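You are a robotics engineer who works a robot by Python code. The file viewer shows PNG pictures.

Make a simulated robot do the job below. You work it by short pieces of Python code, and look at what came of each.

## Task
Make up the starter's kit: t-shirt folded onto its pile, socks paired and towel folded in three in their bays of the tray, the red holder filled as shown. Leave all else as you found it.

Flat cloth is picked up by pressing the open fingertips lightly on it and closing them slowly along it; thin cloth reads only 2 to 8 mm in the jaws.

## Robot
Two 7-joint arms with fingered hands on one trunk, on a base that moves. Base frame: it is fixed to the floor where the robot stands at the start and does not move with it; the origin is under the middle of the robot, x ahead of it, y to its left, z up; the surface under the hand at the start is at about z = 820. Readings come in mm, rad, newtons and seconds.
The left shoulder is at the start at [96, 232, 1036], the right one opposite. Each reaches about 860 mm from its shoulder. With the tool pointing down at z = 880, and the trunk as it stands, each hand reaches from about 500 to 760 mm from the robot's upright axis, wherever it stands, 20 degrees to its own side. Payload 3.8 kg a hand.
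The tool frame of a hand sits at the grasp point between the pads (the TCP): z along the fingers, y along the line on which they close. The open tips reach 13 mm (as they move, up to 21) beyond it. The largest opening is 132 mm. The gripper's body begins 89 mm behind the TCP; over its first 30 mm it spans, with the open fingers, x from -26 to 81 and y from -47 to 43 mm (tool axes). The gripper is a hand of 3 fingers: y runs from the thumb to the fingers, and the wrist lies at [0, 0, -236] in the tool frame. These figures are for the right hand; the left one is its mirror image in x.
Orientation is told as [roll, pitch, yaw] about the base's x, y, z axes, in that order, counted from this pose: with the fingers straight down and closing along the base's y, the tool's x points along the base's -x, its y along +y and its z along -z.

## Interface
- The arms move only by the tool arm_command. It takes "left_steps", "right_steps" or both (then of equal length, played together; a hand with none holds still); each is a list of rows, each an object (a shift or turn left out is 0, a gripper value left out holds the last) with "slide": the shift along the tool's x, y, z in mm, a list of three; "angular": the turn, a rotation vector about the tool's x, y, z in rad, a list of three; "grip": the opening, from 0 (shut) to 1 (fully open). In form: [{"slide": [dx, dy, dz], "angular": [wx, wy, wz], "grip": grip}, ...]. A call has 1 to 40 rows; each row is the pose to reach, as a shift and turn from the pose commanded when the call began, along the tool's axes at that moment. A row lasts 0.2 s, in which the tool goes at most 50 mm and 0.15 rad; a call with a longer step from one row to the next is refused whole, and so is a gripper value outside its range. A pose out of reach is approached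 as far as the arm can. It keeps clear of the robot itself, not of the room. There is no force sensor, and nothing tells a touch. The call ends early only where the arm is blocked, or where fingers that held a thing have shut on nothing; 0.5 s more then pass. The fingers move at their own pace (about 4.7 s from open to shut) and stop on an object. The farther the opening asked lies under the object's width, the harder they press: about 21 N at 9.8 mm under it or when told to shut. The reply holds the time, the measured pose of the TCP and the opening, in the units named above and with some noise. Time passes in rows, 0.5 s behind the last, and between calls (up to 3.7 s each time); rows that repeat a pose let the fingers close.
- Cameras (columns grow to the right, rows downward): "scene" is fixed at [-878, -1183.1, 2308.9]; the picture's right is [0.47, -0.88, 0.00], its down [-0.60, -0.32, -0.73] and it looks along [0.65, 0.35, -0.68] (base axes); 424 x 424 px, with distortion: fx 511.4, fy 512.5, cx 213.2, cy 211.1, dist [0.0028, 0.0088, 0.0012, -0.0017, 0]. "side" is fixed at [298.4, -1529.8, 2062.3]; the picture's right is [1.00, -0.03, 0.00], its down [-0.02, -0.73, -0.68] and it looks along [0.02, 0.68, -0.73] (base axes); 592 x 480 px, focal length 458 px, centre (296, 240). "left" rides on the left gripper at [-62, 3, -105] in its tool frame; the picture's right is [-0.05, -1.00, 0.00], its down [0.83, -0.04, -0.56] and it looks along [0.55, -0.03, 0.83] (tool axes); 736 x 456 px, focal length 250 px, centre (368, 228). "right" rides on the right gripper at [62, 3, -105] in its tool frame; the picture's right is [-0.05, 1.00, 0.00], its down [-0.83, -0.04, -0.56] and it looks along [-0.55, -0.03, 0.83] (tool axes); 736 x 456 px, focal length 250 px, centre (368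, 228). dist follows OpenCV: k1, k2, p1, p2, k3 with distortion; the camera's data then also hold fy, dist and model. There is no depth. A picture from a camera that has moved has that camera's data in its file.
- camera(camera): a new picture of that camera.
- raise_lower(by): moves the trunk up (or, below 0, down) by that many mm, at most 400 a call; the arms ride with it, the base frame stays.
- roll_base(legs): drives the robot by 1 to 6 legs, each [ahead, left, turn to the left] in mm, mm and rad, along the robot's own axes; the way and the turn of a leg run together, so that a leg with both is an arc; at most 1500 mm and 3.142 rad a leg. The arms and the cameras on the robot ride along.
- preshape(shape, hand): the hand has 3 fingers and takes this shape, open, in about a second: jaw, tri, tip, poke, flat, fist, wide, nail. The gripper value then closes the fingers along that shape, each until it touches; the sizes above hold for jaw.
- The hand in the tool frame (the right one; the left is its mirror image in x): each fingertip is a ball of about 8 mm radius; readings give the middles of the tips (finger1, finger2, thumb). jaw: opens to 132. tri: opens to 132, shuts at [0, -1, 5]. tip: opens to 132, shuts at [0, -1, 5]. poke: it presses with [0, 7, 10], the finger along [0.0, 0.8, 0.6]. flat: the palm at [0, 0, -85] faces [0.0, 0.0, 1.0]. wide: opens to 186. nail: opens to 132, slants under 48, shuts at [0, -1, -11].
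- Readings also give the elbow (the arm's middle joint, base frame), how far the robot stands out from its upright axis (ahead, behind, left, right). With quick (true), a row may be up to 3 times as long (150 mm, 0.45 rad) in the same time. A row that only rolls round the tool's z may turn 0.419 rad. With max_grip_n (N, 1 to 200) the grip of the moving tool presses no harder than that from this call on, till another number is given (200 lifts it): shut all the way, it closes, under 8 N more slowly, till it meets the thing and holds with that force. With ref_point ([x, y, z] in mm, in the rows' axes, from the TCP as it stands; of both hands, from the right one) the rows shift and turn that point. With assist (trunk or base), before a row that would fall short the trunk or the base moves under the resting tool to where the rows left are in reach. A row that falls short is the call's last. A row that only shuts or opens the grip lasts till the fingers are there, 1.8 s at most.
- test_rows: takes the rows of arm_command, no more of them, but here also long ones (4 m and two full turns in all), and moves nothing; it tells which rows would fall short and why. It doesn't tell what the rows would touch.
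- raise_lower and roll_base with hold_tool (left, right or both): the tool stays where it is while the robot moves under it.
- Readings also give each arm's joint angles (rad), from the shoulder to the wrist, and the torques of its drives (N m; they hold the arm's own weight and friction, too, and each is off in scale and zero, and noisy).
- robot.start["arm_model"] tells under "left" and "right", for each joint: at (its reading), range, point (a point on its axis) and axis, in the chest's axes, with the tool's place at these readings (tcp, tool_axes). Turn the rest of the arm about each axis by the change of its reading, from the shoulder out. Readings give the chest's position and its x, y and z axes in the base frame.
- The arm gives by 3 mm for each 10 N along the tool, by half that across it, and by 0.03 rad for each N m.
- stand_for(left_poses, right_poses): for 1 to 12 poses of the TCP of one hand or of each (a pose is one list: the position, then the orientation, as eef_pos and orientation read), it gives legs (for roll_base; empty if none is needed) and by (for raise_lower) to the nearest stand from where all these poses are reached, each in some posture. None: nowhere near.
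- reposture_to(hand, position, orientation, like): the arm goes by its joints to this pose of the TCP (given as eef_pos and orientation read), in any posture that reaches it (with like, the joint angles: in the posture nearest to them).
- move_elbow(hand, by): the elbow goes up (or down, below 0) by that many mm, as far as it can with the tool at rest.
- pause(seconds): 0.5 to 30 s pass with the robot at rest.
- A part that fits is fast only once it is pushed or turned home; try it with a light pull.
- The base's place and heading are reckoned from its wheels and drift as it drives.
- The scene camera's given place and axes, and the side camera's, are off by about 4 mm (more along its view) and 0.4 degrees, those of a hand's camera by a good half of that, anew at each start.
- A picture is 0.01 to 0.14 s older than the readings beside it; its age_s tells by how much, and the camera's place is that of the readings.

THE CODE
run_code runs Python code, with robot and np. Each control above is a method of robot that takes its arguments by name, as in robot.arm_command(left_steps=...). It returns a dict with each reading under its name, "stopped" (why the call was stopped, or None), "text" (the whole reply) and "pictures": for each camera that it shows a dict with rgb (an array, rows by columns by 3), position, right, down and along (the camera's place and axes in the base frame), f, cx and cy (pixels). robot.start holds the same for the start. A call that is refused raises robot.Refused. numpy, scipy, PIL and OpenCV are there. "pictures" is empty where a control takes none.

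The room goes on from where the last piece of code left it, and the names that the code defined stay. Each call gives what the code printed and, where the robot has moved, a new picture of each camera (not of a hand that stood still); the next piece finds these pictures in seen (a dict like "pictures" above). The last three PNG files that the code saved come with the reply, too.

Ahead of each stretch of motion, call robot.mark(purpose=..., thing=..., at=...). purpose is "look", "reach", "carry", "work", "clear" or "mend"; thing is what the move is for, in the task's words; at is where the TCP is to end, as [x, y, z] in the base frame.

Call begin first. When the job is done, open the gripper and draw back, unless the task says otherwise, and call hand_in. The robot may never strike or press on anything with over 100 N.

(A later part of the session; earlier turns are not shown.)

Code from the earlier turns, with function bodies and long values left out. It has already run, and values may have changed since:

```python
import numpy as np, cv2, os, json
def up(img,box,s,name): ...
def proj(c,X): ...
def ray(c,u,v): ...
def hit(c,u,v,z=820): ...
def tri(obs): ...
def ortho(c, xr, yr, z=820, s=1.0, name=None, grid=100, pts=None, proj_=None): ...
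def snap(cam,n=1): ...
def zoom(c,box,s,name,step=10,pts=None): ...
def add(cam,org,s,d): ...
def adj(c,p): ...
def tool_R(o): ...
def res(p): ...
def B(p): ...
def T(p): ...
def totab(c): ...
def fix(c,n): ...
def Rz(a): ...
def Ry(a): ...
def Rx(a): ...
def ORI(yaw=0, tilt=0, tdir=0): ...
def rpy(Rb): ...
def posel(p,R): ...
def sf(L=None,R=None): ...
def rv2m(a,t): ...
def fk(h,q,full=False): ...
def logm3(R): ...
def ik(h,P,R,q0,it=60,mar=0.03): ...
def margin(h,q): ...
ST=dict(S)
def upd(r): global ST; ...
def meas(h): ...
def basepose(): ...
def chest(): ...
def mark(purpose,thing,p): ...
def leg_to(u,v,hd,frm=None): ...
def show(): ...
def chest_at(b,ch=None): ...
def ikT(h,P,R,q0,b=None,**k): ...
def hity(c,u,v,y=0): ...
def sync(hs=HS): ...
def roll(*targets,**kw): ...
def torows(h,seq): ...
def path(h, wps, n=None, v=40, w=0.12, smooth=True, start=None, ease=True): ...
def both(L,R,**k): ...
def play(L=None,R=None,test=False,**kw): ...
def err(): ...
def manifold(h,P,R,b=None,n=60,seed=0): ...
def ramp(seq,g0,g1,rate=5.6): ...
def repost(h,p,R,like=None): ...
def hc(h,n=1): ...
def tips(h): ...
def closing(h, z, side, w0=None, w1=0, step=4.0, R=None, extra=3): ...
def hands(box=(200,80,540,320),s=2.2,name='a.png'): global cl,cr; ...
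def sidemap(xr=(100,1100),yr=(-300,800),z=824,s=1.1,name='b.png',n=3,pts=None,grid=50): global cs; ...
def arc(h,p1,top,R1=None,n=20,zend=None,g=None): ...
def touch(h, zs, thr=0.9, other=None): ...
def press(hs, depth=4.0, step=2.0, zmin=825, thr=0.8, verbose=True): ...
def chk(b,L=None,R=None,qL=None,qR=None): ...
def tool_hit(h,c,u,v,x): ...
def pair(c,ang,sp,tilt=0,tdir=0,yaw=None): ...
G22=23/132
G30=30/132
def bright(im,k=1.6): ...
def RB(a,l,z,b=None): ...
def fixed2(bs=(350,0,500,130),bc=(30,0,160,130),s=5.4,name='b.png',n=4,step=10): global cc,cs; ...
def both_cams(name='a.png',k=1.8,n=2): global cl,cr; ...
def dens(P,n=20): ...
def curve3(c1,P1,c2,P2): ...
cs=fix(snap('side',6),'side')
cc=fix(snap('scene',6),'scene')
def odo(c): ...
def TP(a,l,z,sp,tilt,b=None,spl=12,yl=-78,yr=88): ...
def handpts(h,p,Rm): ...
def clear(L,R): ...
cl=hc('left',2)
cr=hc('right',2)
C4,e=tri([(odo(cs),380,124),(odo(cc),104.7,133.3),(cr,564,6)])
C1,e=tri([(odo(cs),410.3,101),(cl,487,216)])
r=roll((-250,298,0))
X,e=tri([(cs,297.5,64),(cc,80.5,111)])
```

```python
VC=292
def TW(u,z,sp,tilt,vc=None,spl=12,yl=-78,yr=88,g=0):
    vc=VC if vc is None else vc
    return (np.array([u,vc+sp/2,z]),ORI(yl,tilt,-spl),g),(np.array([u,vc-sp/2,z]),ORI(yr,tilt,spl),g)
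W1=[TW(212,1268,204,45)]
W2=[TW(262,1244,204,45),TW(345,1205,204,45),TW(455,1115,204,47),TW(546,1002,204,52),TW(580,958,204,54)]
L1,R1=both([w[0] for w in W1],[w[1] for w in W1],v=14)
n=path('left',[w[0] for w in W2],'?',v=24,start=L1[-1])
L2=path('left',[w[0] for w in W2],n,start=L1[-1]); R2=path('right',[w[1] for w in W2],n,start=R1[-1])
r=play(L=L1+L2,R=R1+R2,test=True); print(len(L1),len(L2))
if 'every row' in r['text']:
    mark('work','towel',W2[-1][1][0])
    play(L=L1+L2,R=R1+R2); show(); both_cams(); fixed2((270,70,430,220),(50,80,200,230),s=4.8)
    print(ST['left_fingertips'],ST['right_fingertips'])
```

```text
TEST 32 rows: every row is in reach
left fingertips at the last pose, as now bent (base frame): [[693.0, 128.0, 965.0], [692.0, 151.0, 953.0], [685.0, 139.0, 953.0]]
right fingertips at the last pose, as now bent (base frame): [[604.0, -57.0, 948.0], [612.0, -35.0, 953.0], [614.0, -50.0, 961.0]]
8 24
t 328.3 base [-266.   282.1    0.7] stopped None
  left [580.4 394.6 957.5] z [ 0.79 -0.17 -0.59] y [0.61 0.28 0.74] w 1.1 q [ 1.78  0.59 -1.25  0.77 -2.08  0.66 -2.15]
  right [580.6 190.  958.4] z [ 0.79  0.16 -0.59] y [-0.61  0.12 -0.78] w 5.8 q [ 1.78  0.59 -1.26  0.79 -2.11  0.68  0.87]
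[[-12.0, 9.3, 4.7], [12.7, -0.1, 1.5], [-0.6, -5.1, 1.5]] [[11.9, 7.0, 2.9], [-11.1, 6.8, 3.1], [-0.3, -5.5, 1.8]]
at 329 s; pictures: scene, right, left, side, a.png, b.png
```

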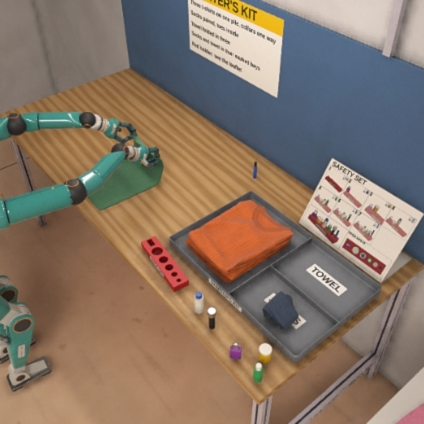

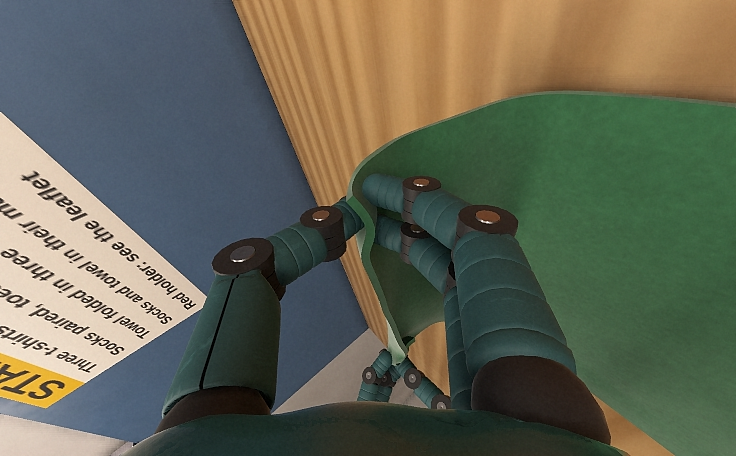

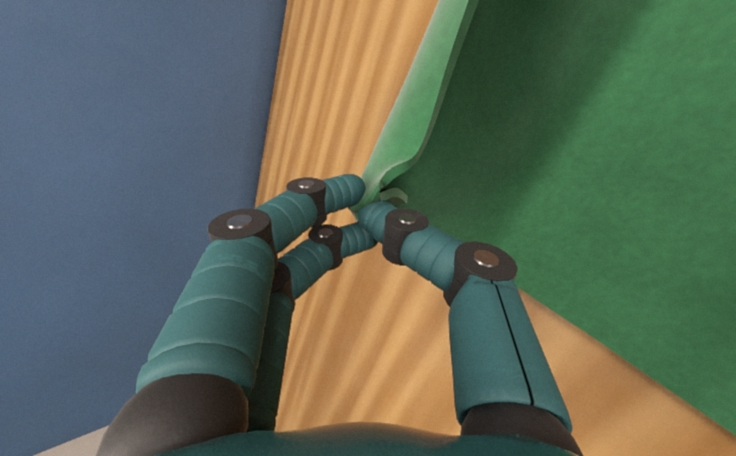

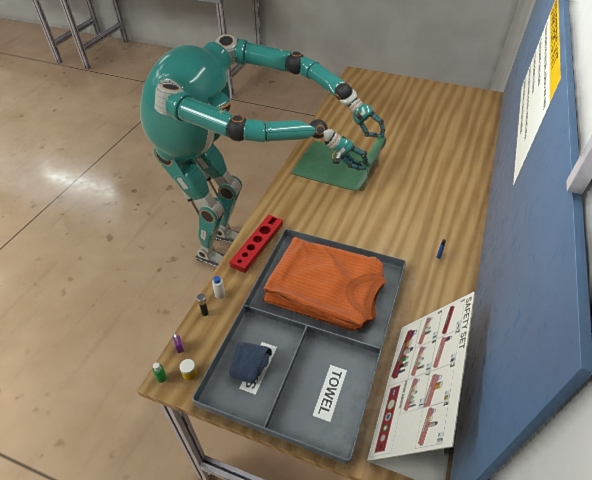

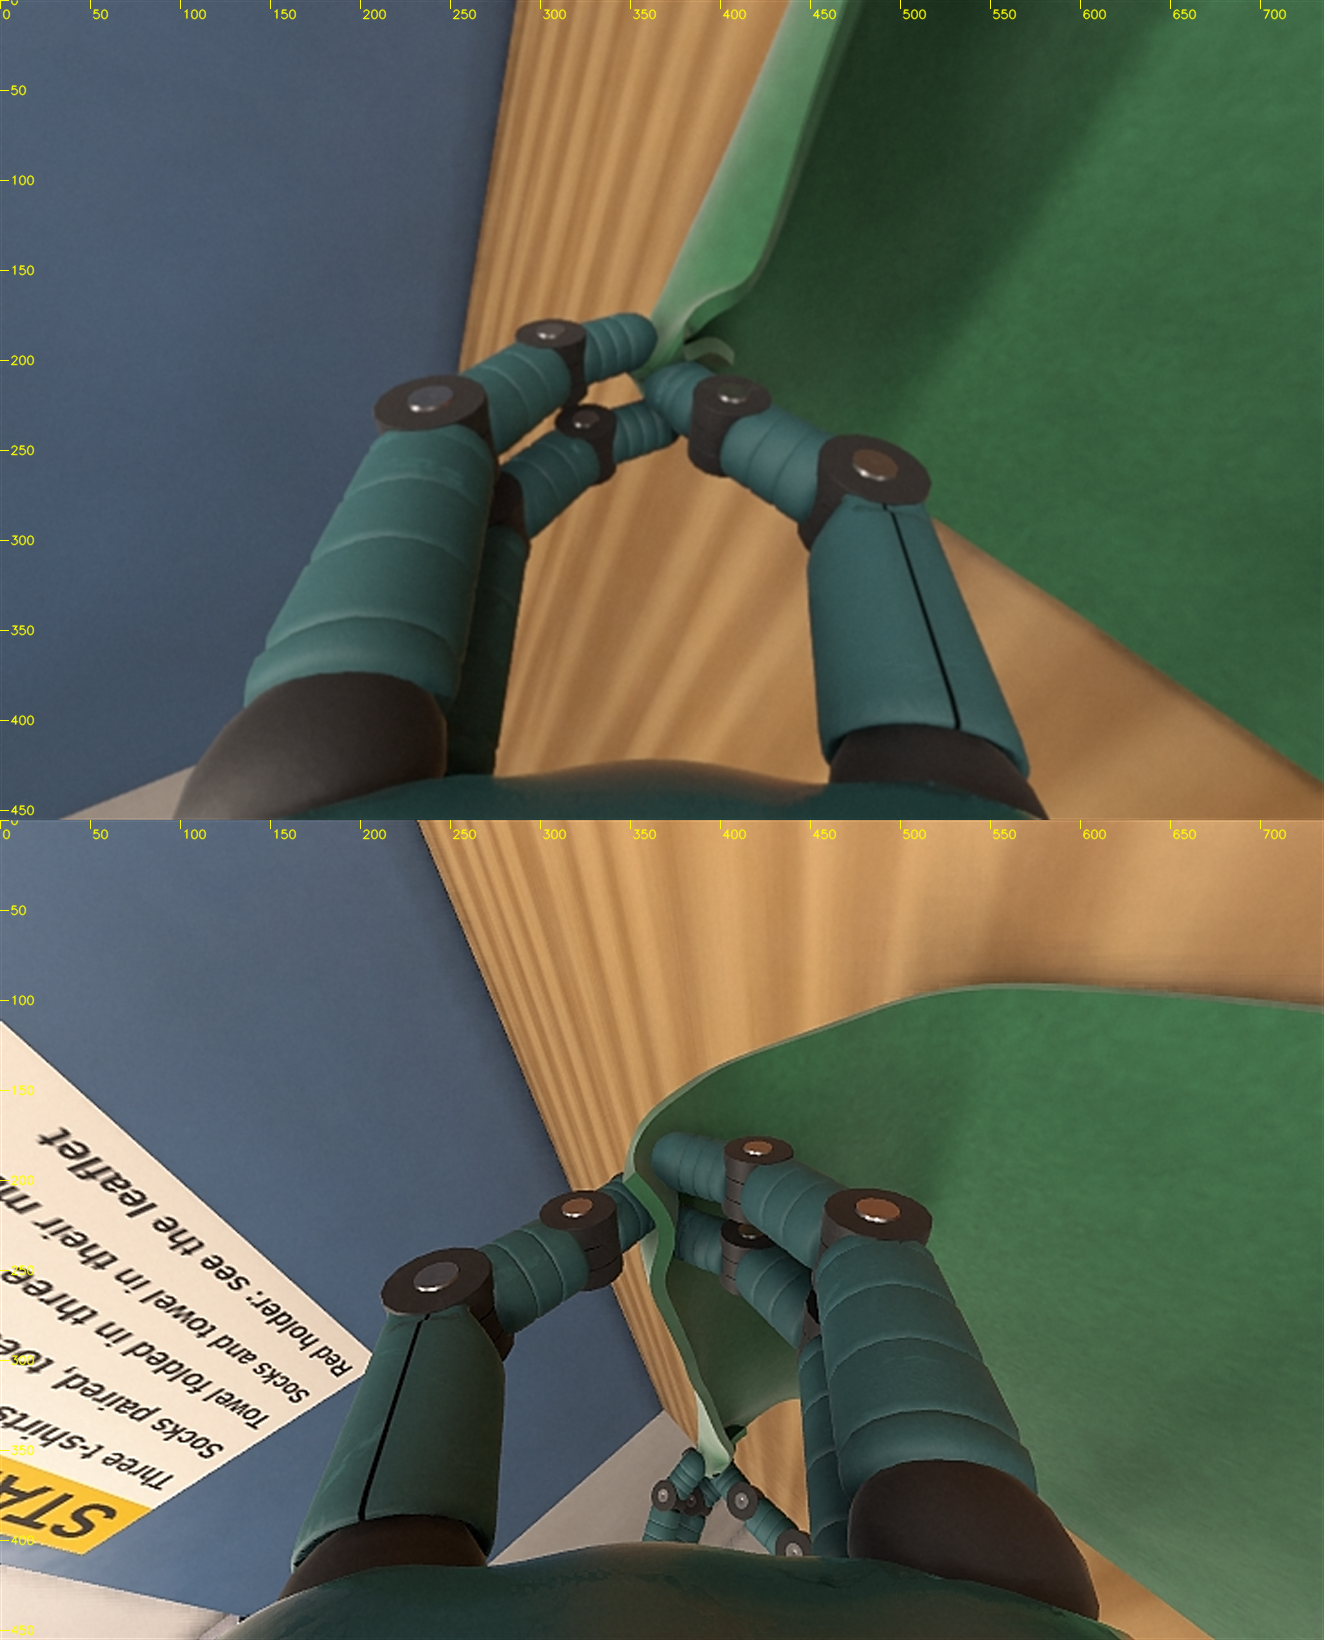

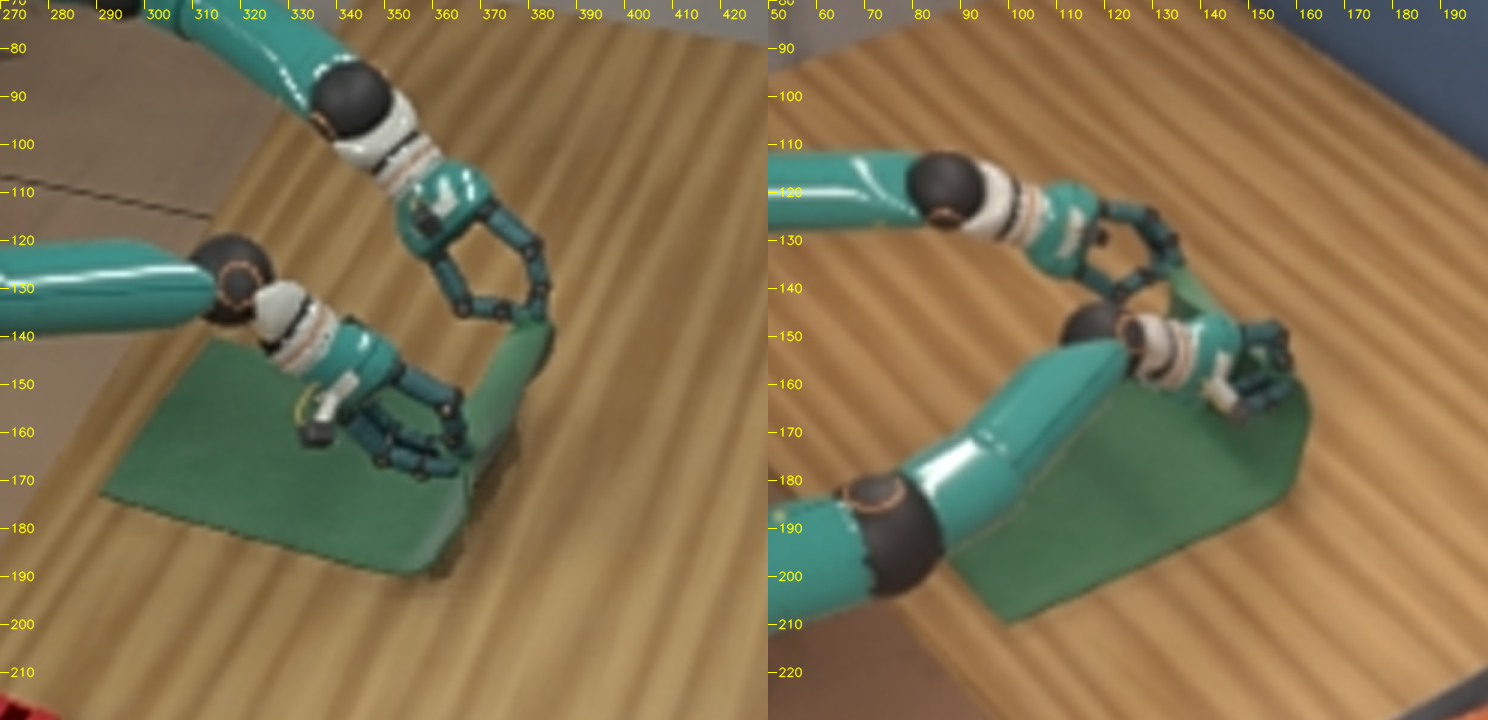

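```python
cl=hc('left',2);cr=hc('right',2); cs=fix(snap('side',6),'side'); cc=fix(snap('scene',6),'scene')
tr=tips('right').mean(0); tl=tips('left')[[0,2]].mean(0)
gr=tri([(cs,366.5,166),(cc,158,158.5)]); gl=tri([(cs,380.5,136),(cc,134.5,135)])
print(gr,tr,gl,tl)
print('tail R',hit(cs,290.7,172.7,825),hit(cc,100,209.7,825),'tail L',hit(cs,314,140.3,825))
print('R edge',hit(cs,320,181,824),hit(cs,350,189.5,824),hit(cc,150,187,824))
print('R edge handcam',[np.round(hit(cr,*p,825)) for p in [(735,104),(680,98),(620,94)]])
print('L edge handcam',[np.round(hit(cl,*p,825)) for p in [(735,435),(650,374),(580,330)]],[np.round(hit(cr,*p,825)) for p in [(674,455),(600,400)]])
OFF=np.array([-22,30,0.])
e=curve3(cr,[(349,195),(352,172),(365,155),(400,133),(450,114),(500,98),(540,92),(580,92)],odo(cs),[(366,162),(367.5,168),(367,175),(365,180),(361,186),(357,189.5),(352,190),(340,186.5),(320,181)])
print(np.linalg.norm(np.diff(e,axis=0),axis=1).sum())
ortho(odo(cs),(180,700),(80,500),z=824,s=2,name='a.png',grid=50)
```

```text
(array([600.65027163, 143.68826916, 944.93628076]), array([0.3, 0.3])) [580.99798932 190.59151994 954.66519843] (array([607.15630837, 340.40565978, 961.61115108]), array([1.1, 1.1])) [584.39746762 388.73539503 959.29031226]
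tail R [279.51757909 141.68830718 825.        ] [285.04824531 140.07651801 825.        ] tail L [294.32826954 401.41434581 825.        ]
R edge [414.98600839 133.81481982 824.        ] [548.61383693 124.92403341 824.        ] [535.79518978 129.87507926 824.        ]
R edge handcam [array([497., 172., 825.]), array([513., 172., 825.]), array([534., 172., 825.])]
L edge handcam [array([415., 429., 825.]), array([449., 427., 825.]), array([484., 429., 825.])] [array([386., 445., 825.]), array([439., 446., 825.])]
(349, 195) [366. 162.] [575.3 171.  966.9] 1.7
(352, 172) [366.5 164.1] [579.4 165.2 961.2] 0.5
(365, 155) [367.1 166.5] [583.2 163.6 951.3] 0.2
(400, 133) [367.2 171.5] [586.3 163.8 927.6] 0.2
(450, 114) [366.  177.5] [584.  166.3 894.7] 0.1
(500, 98) [363.2 182.7] [575.1 166.9 864.7] 0.4
(540, 92) [360.6 186.4] [565.8 170.2 840.2] 0.2
(580, 92) [357.6 189. ] [553.6 175.6 818.1] 0.4
160.36294221885598
at 329 s; pictures: a.png
```

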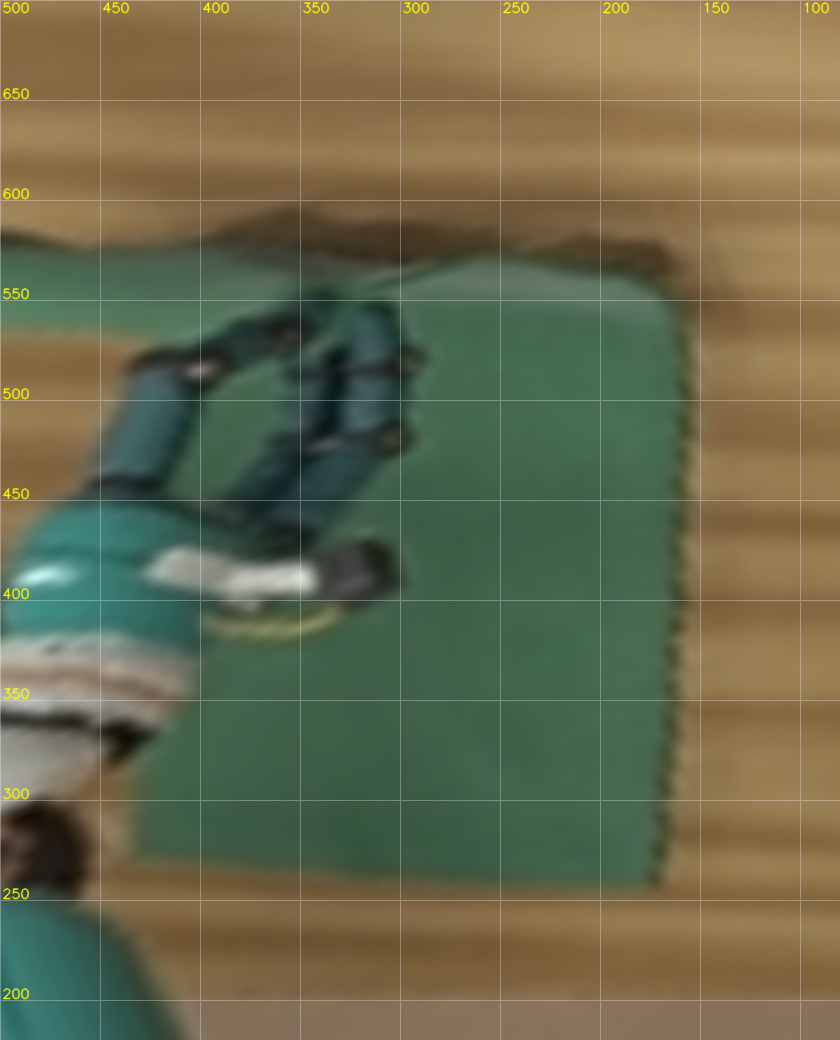

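```python
def mkodo(pt,po,ang):
    def f(c):
        c=dict(c); Q=Rz(ang); c['position']=Q@(c['position']-np.r_[pt,0])+np.r_[po,0]
        for k in ('right','down','along'): c[k]=Q@np.array(c[k])
        return c
    return f
odo=mkodo([603.8,242],[582.7,289.6],2.8)
W=[TW(552,952,205,48,vc=293),TW(500,916,206,40,vc=293),TW(464,878,207,34,vc=293),TW(447,855,207,32,vc=293)]
L,R=both([w[0] for w in W],[w[1] for w in W],v=14,w=0.06)
r=play(L=L,R=R,test=True)
if 'every row' in r['text']:
    mark('work','towel',W[-1][1][0])
    play(L=L,R=R); show(); both_cams(); fixed2((280,90,400,210),(70,110,190,230),s=6)
    ortho(odo(cs),(180,700),(80,500),z=826,s=2,name='c.png',grid=50)
```

```text
TEST 15 rows: every row is in reach
left fingertips at the last pose, as now bent (base frame): [[573.0, 180.0, 858.0], [569.0, 205.0, 851.0], [562.0, 194.0, 851.0]]
right fingertips at the last pose, as now bent (base frame): [[478.0, -6.0, 847.0], [487.0, 16.0, 850.0], [492.0, 0.0, 856.0]]
t 332.0 base [-265.9  282.2    0.7] stopped None
  left [447.8 396.9 855.1] z [ 0.52 -0.11 -0.85] y [0.84 0.24 0.49] w 1.1 q [ 1.68  0.76 -1.32  1.26 -2.01  1.   -1.94]
  right [447.5 190.  854.8] z [ 0.52  0.11 -0.85] y [-0.85  0.07 -0.51] w 5.8 q [ 1.68  0.75 -1.3   1.27 -2.04  1.03  1.06]
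at 332 s; pictures: scene, right, left, side, a.png, b.png, c.png
```

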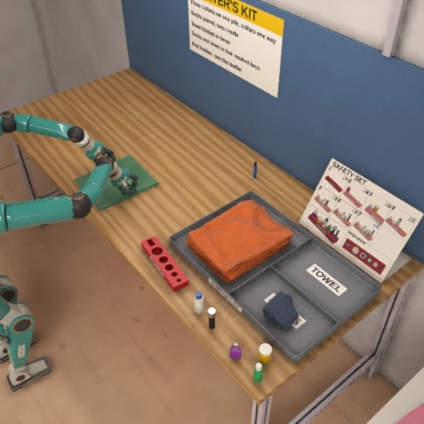

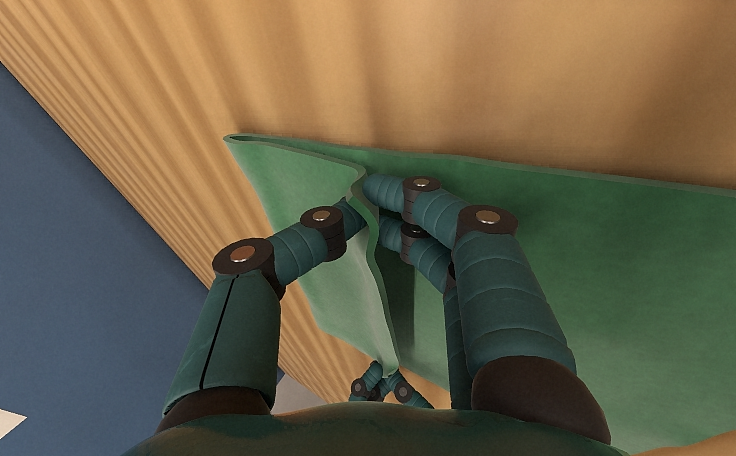

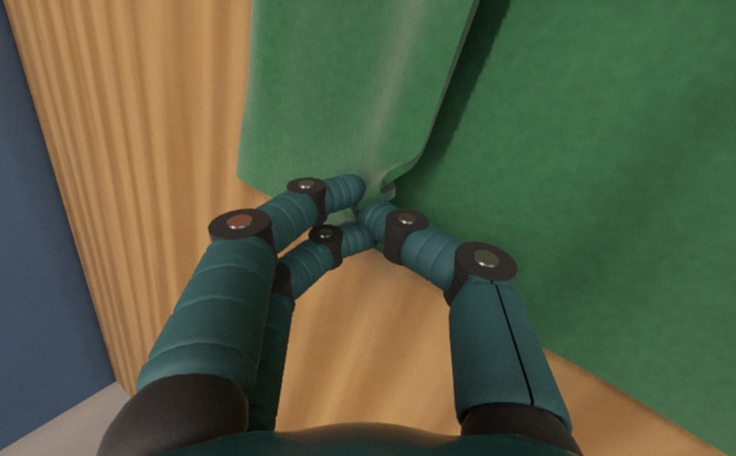

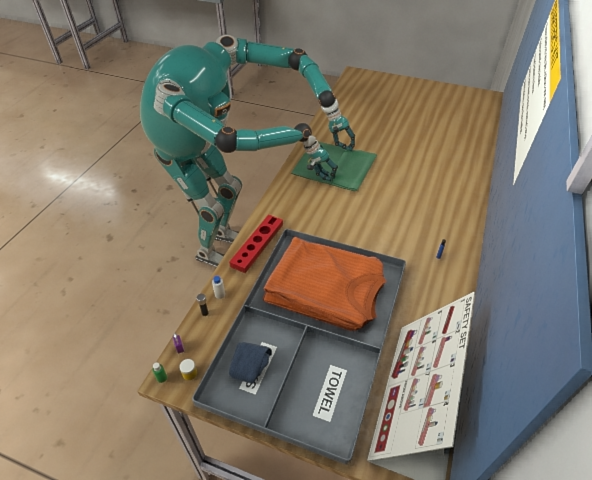

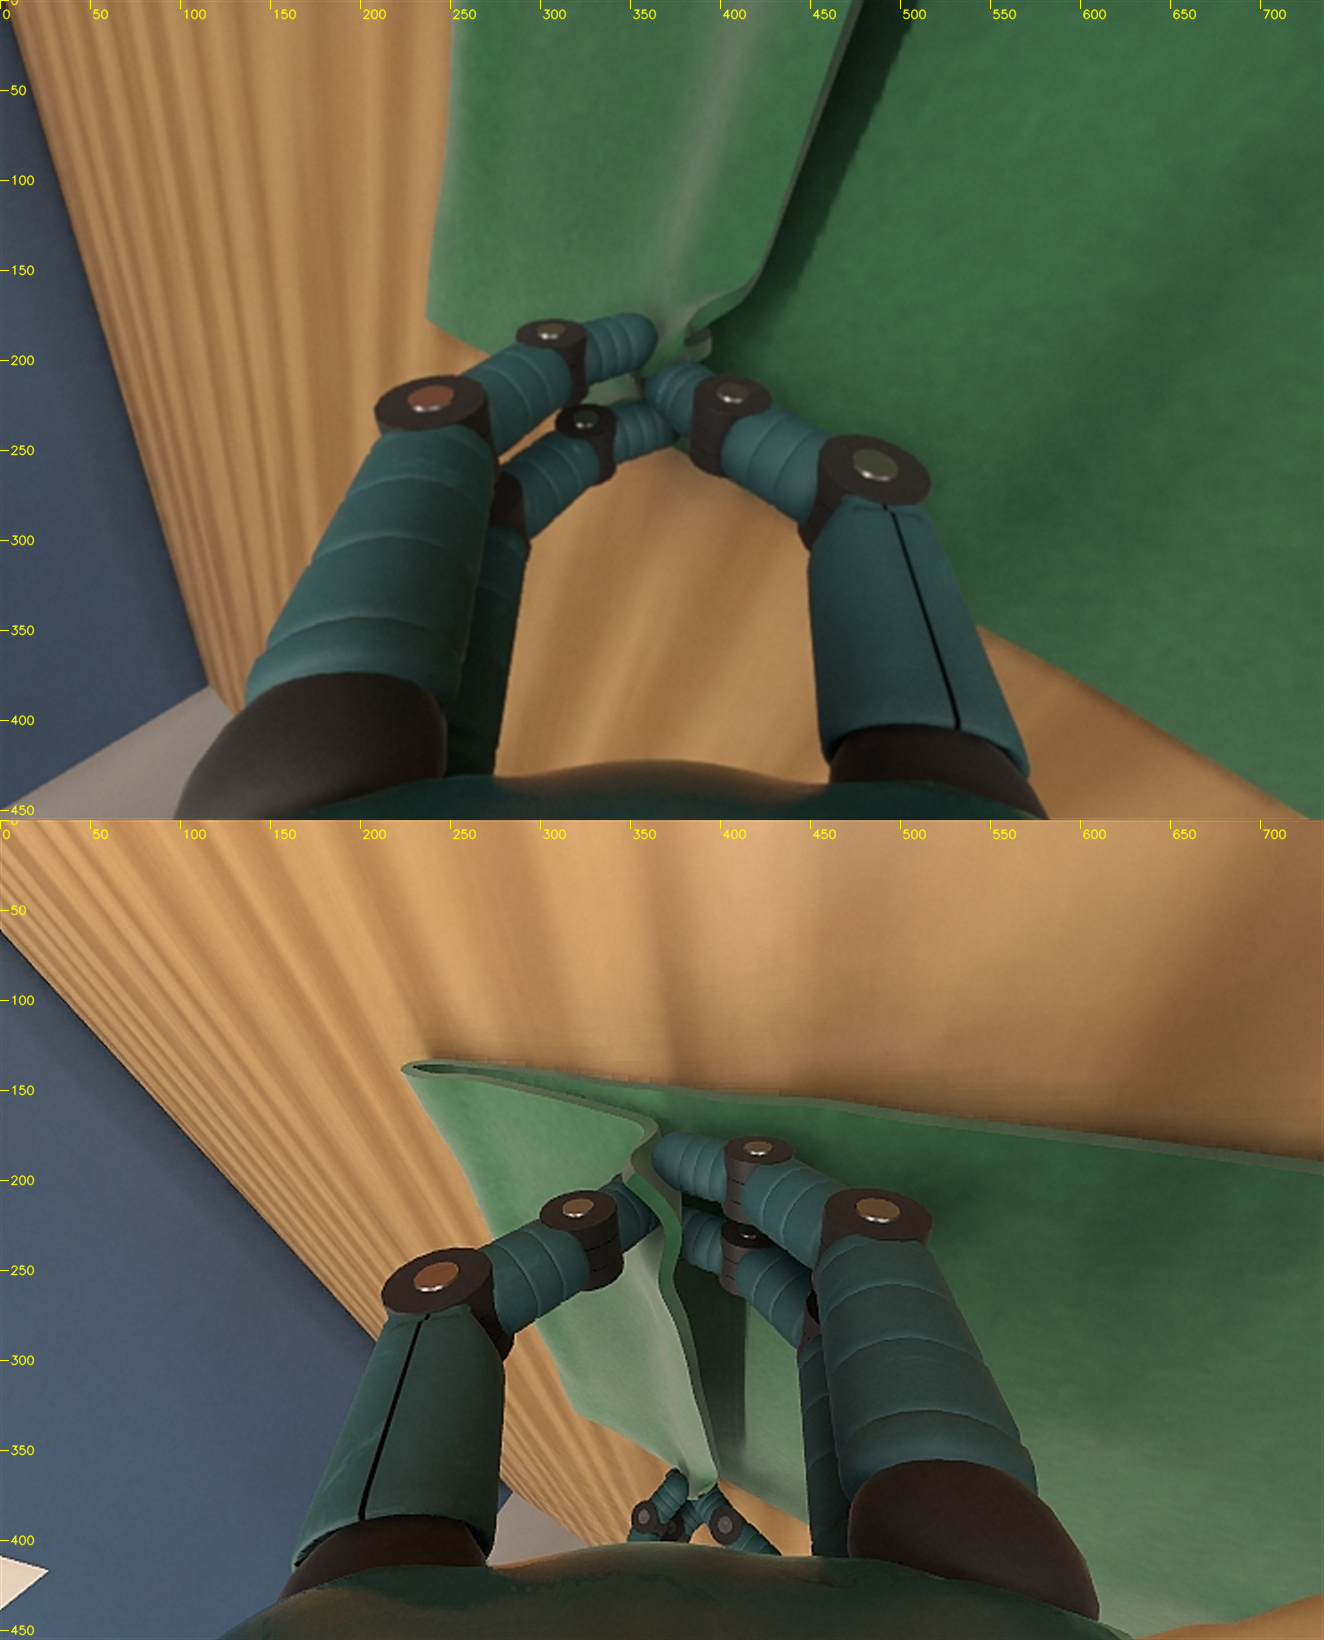

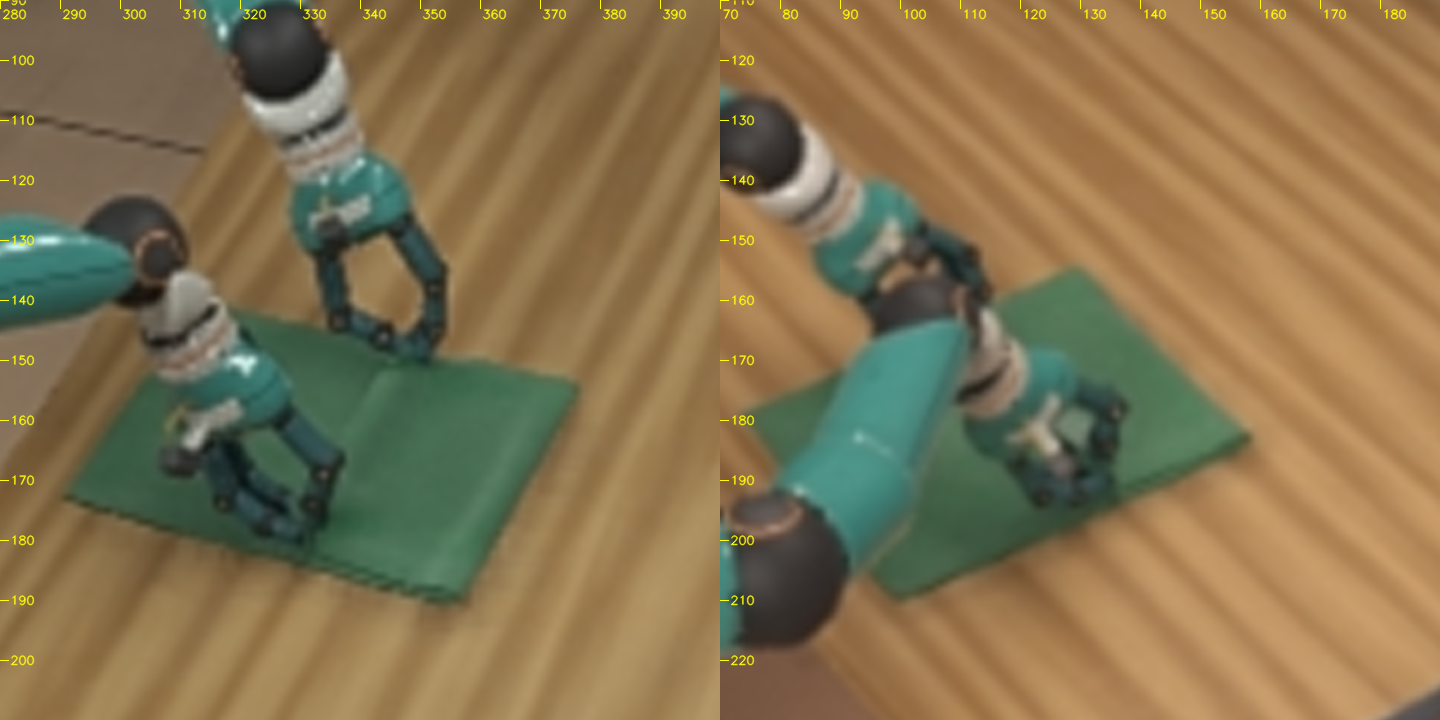

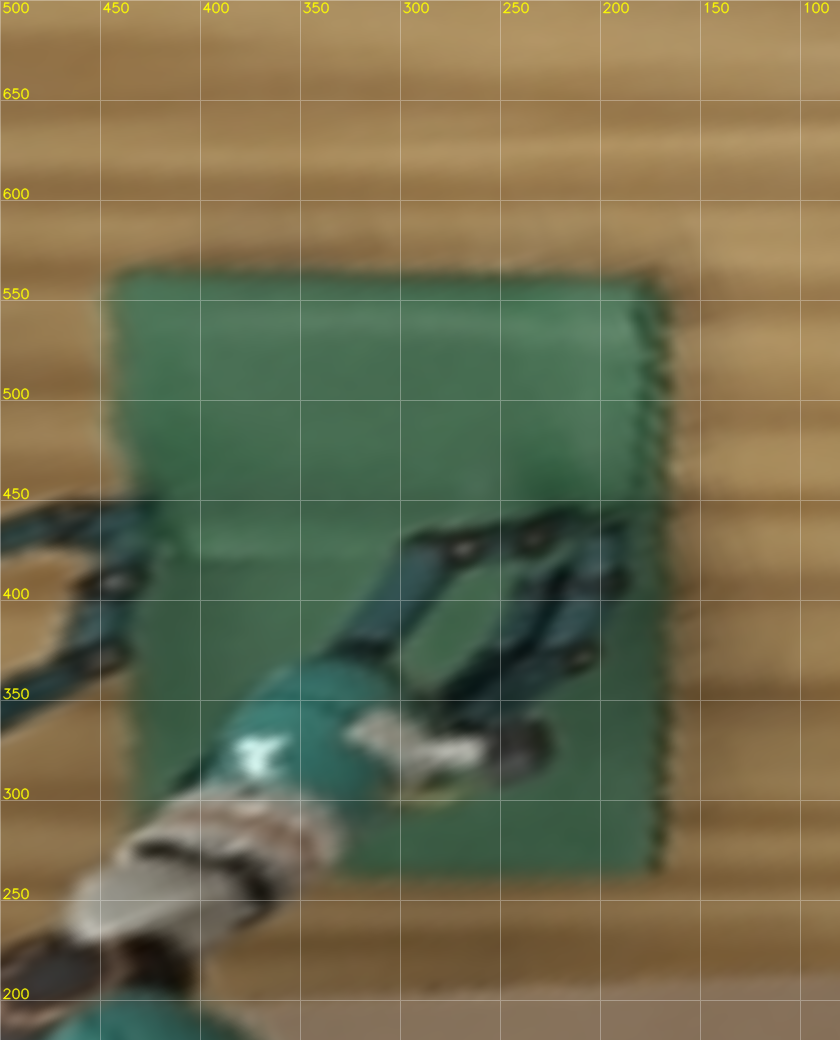

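```python
G14=14/132
W=[TW(446,857,208,32,vc=293,g=G14),TW(432,864,212,31,vc=293,g=G22),TW(405,900,212,24,vc=295,g=G30,yl=-82),TW(300,960,190,0,vc=302,g=G30,yl=-90,yr=90)]
L,R=both([w[0] for w in W],[w[1] for w in W],v=22,w=0.1)
L=[(L[0][0],L[0][1],G14)]*2+[(p,r_,max(g,G14)) for p,r_,g in L[1:]]; R=[(R[0][0],R[0][1],G14)]*2+[(p,r_,max(g,G14)) for p,r_,g in R[1:]]
r=play(L=L,R=R,test=True); print(clear(L,R))
if 'every row' in r['text']:
    mark('clear','towel',W[-1][1][0])
    play(L=L,R=R); show(); both_cams()
    cs=fix(snap('side',5),'side')
    ortho(odo(cs),(180,700),(80,500),z=828,s=2,name='c.png',grid=50)
```

```text
TEST 16 rows: every row is in reach
left fingertips at the last pose, as now bent (base frame): [[434.0, 237.0, 955.0], [435.0, 262.0, 959.0], [426.0, 253.0, 958.0]]
right fingertips at the last pose, as now bent (base frame): [[346.0, 67.0, 957.0], [355.0, 89.0, 957.0], [363.0, 73.0, 958.0]]
[ 96.  96.  96.  97.  98. 100.  99.  96.  91.  87.  81.  75.  67.  59.
  52.  48.]
t 336.4 base [-265.9  282.2    0.7] stopped None
  left [300.6 397.4 960.2] z [ 0.  0. -1.] y [1. 0. 0.] w 29.5 q [ 1.9   0.83 -1.25  1.39 -1.48  1.64 -2.17]
  right [300.3 207.7 960.2] z [-0.  0. -1.] y [-1.  0.  0.] w 27.7 q [ 1.9   0.76 -1.23  1.36 -1.5   1.66  1.02]
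at 336 s; pictures: scene, right, left, side, a.png, c.png
```

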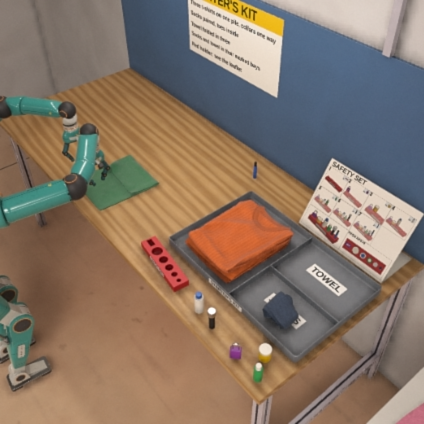

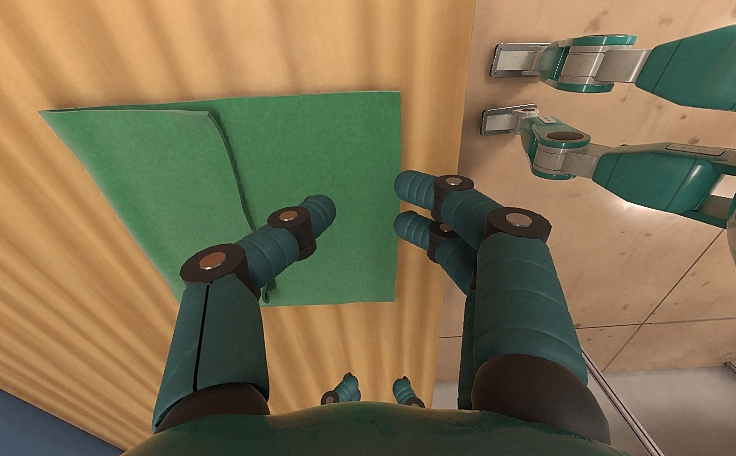

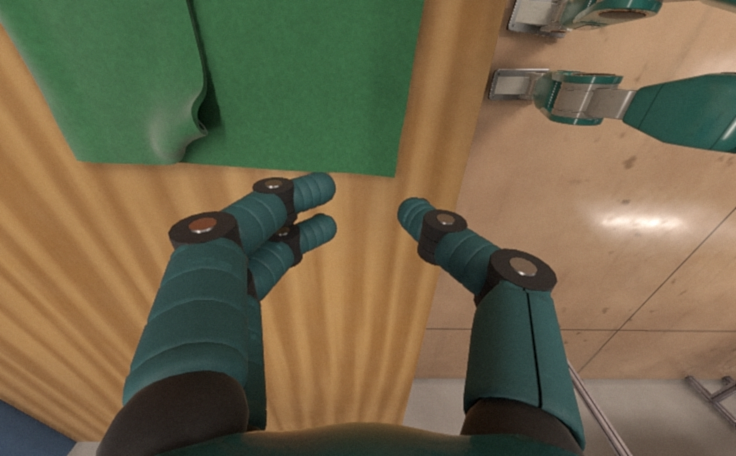

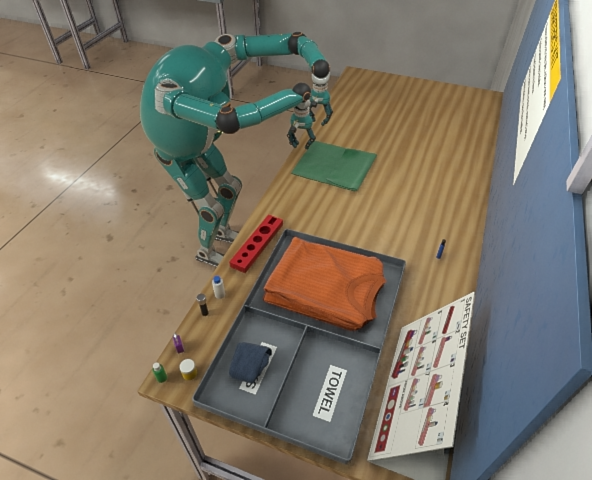

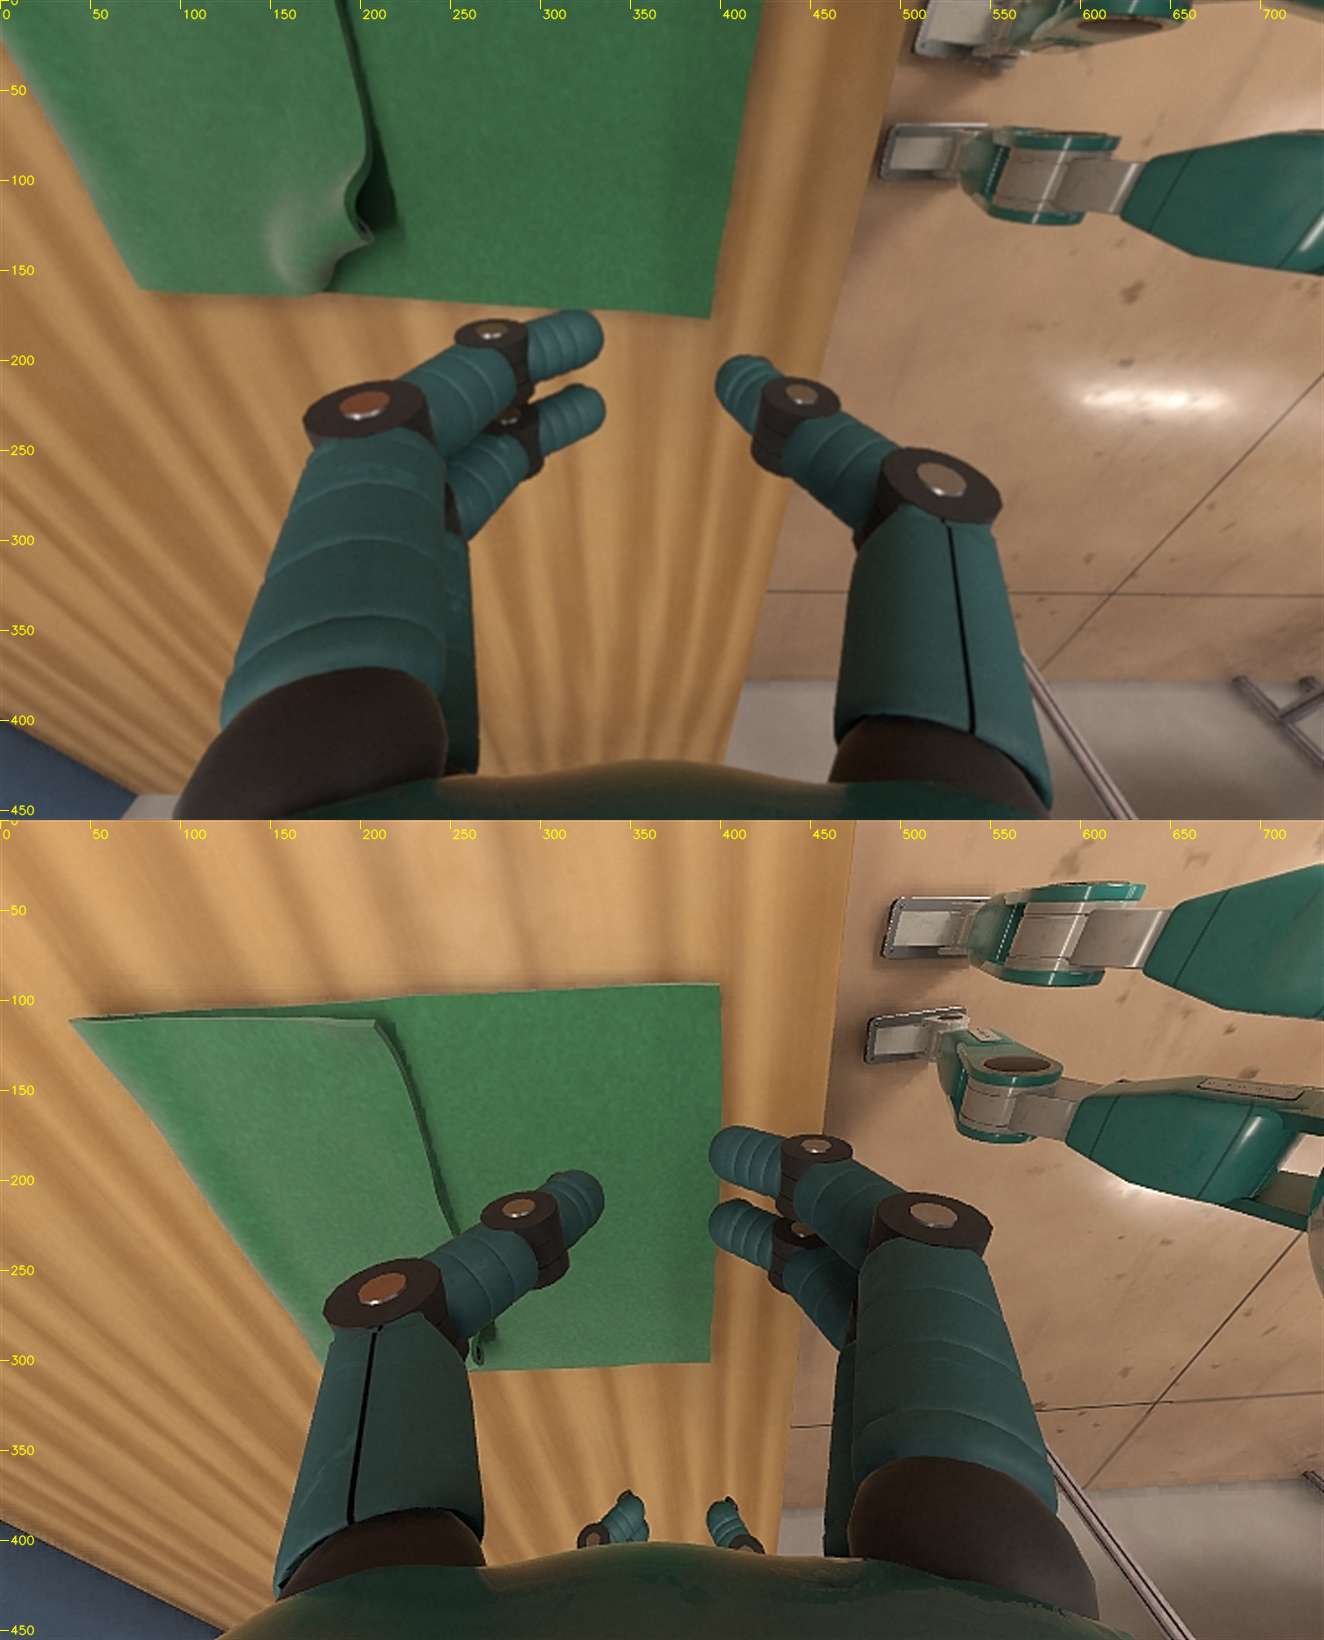

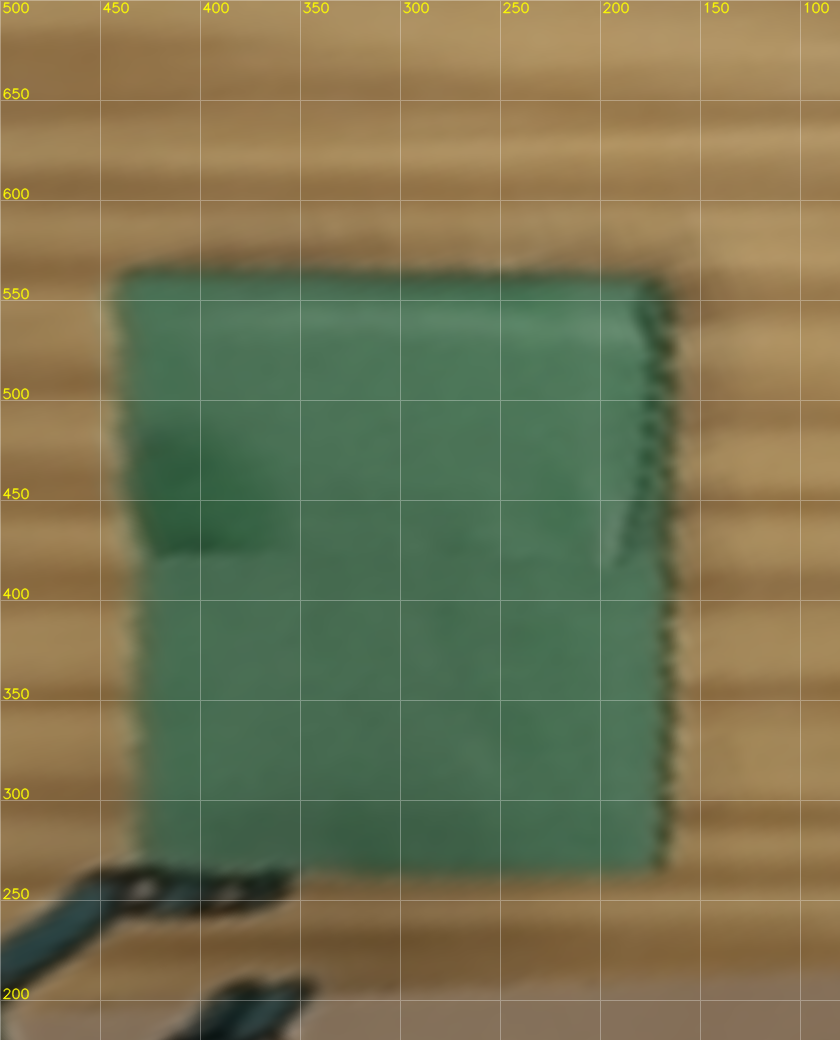

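```python
print('R cam',[np.round(hit(cr,*p,z)) for p,z in [((38,110),830),((208,112),833),((399,91),826),((394,301),826)]])
print('L cam',[np.round(hit(cl,*p,z)) for p,z in [((76,160),830),((394,177),826),((200,70),832),((3,15),830)]])
mark('reach','towel',(562,207,960))
r=roll((-4,290,0.3)); print(r['stopped']); sync(); show(); both_cams()
ortho(cr,(400,640),(130,470),z=830,s=3,name='b.png',grid=20)
ortho(cl,(400,640),(130,470),z=830,s=3,name='c.png',grid=20)
```

```text
R cam [array([581., 167., 830.]), array([434., 176., 833.]), array([272., 169., 826.]), array([275., 433., 826.])]
L cam [array([578., 428., 830.]), array([272., 431., 826.]), array([435., 348., 832.]), array([567., 321., 830.])]
None
t 338.6 base [ -5.6 292.5   0. ] stopped None
  left [561.6 402.3 959.6] z [ 0.  0. -1.] y [ 1.   -0.01  0.  ] w 29.5 q [ 1.9   0.83 -1.25  1.39 -1.48  1.64 -2.17]
  right [560.1 212.7 959.4] z [-0.  0. -1.] y [-1.    0.01  0.  ] w 27.7 q [ 1.9   0.76 -1.23  1.36 -1.5   1.66  1.02]
at 339 s; pictures: scene, right, left, side, a.png, b.png, c.png
```

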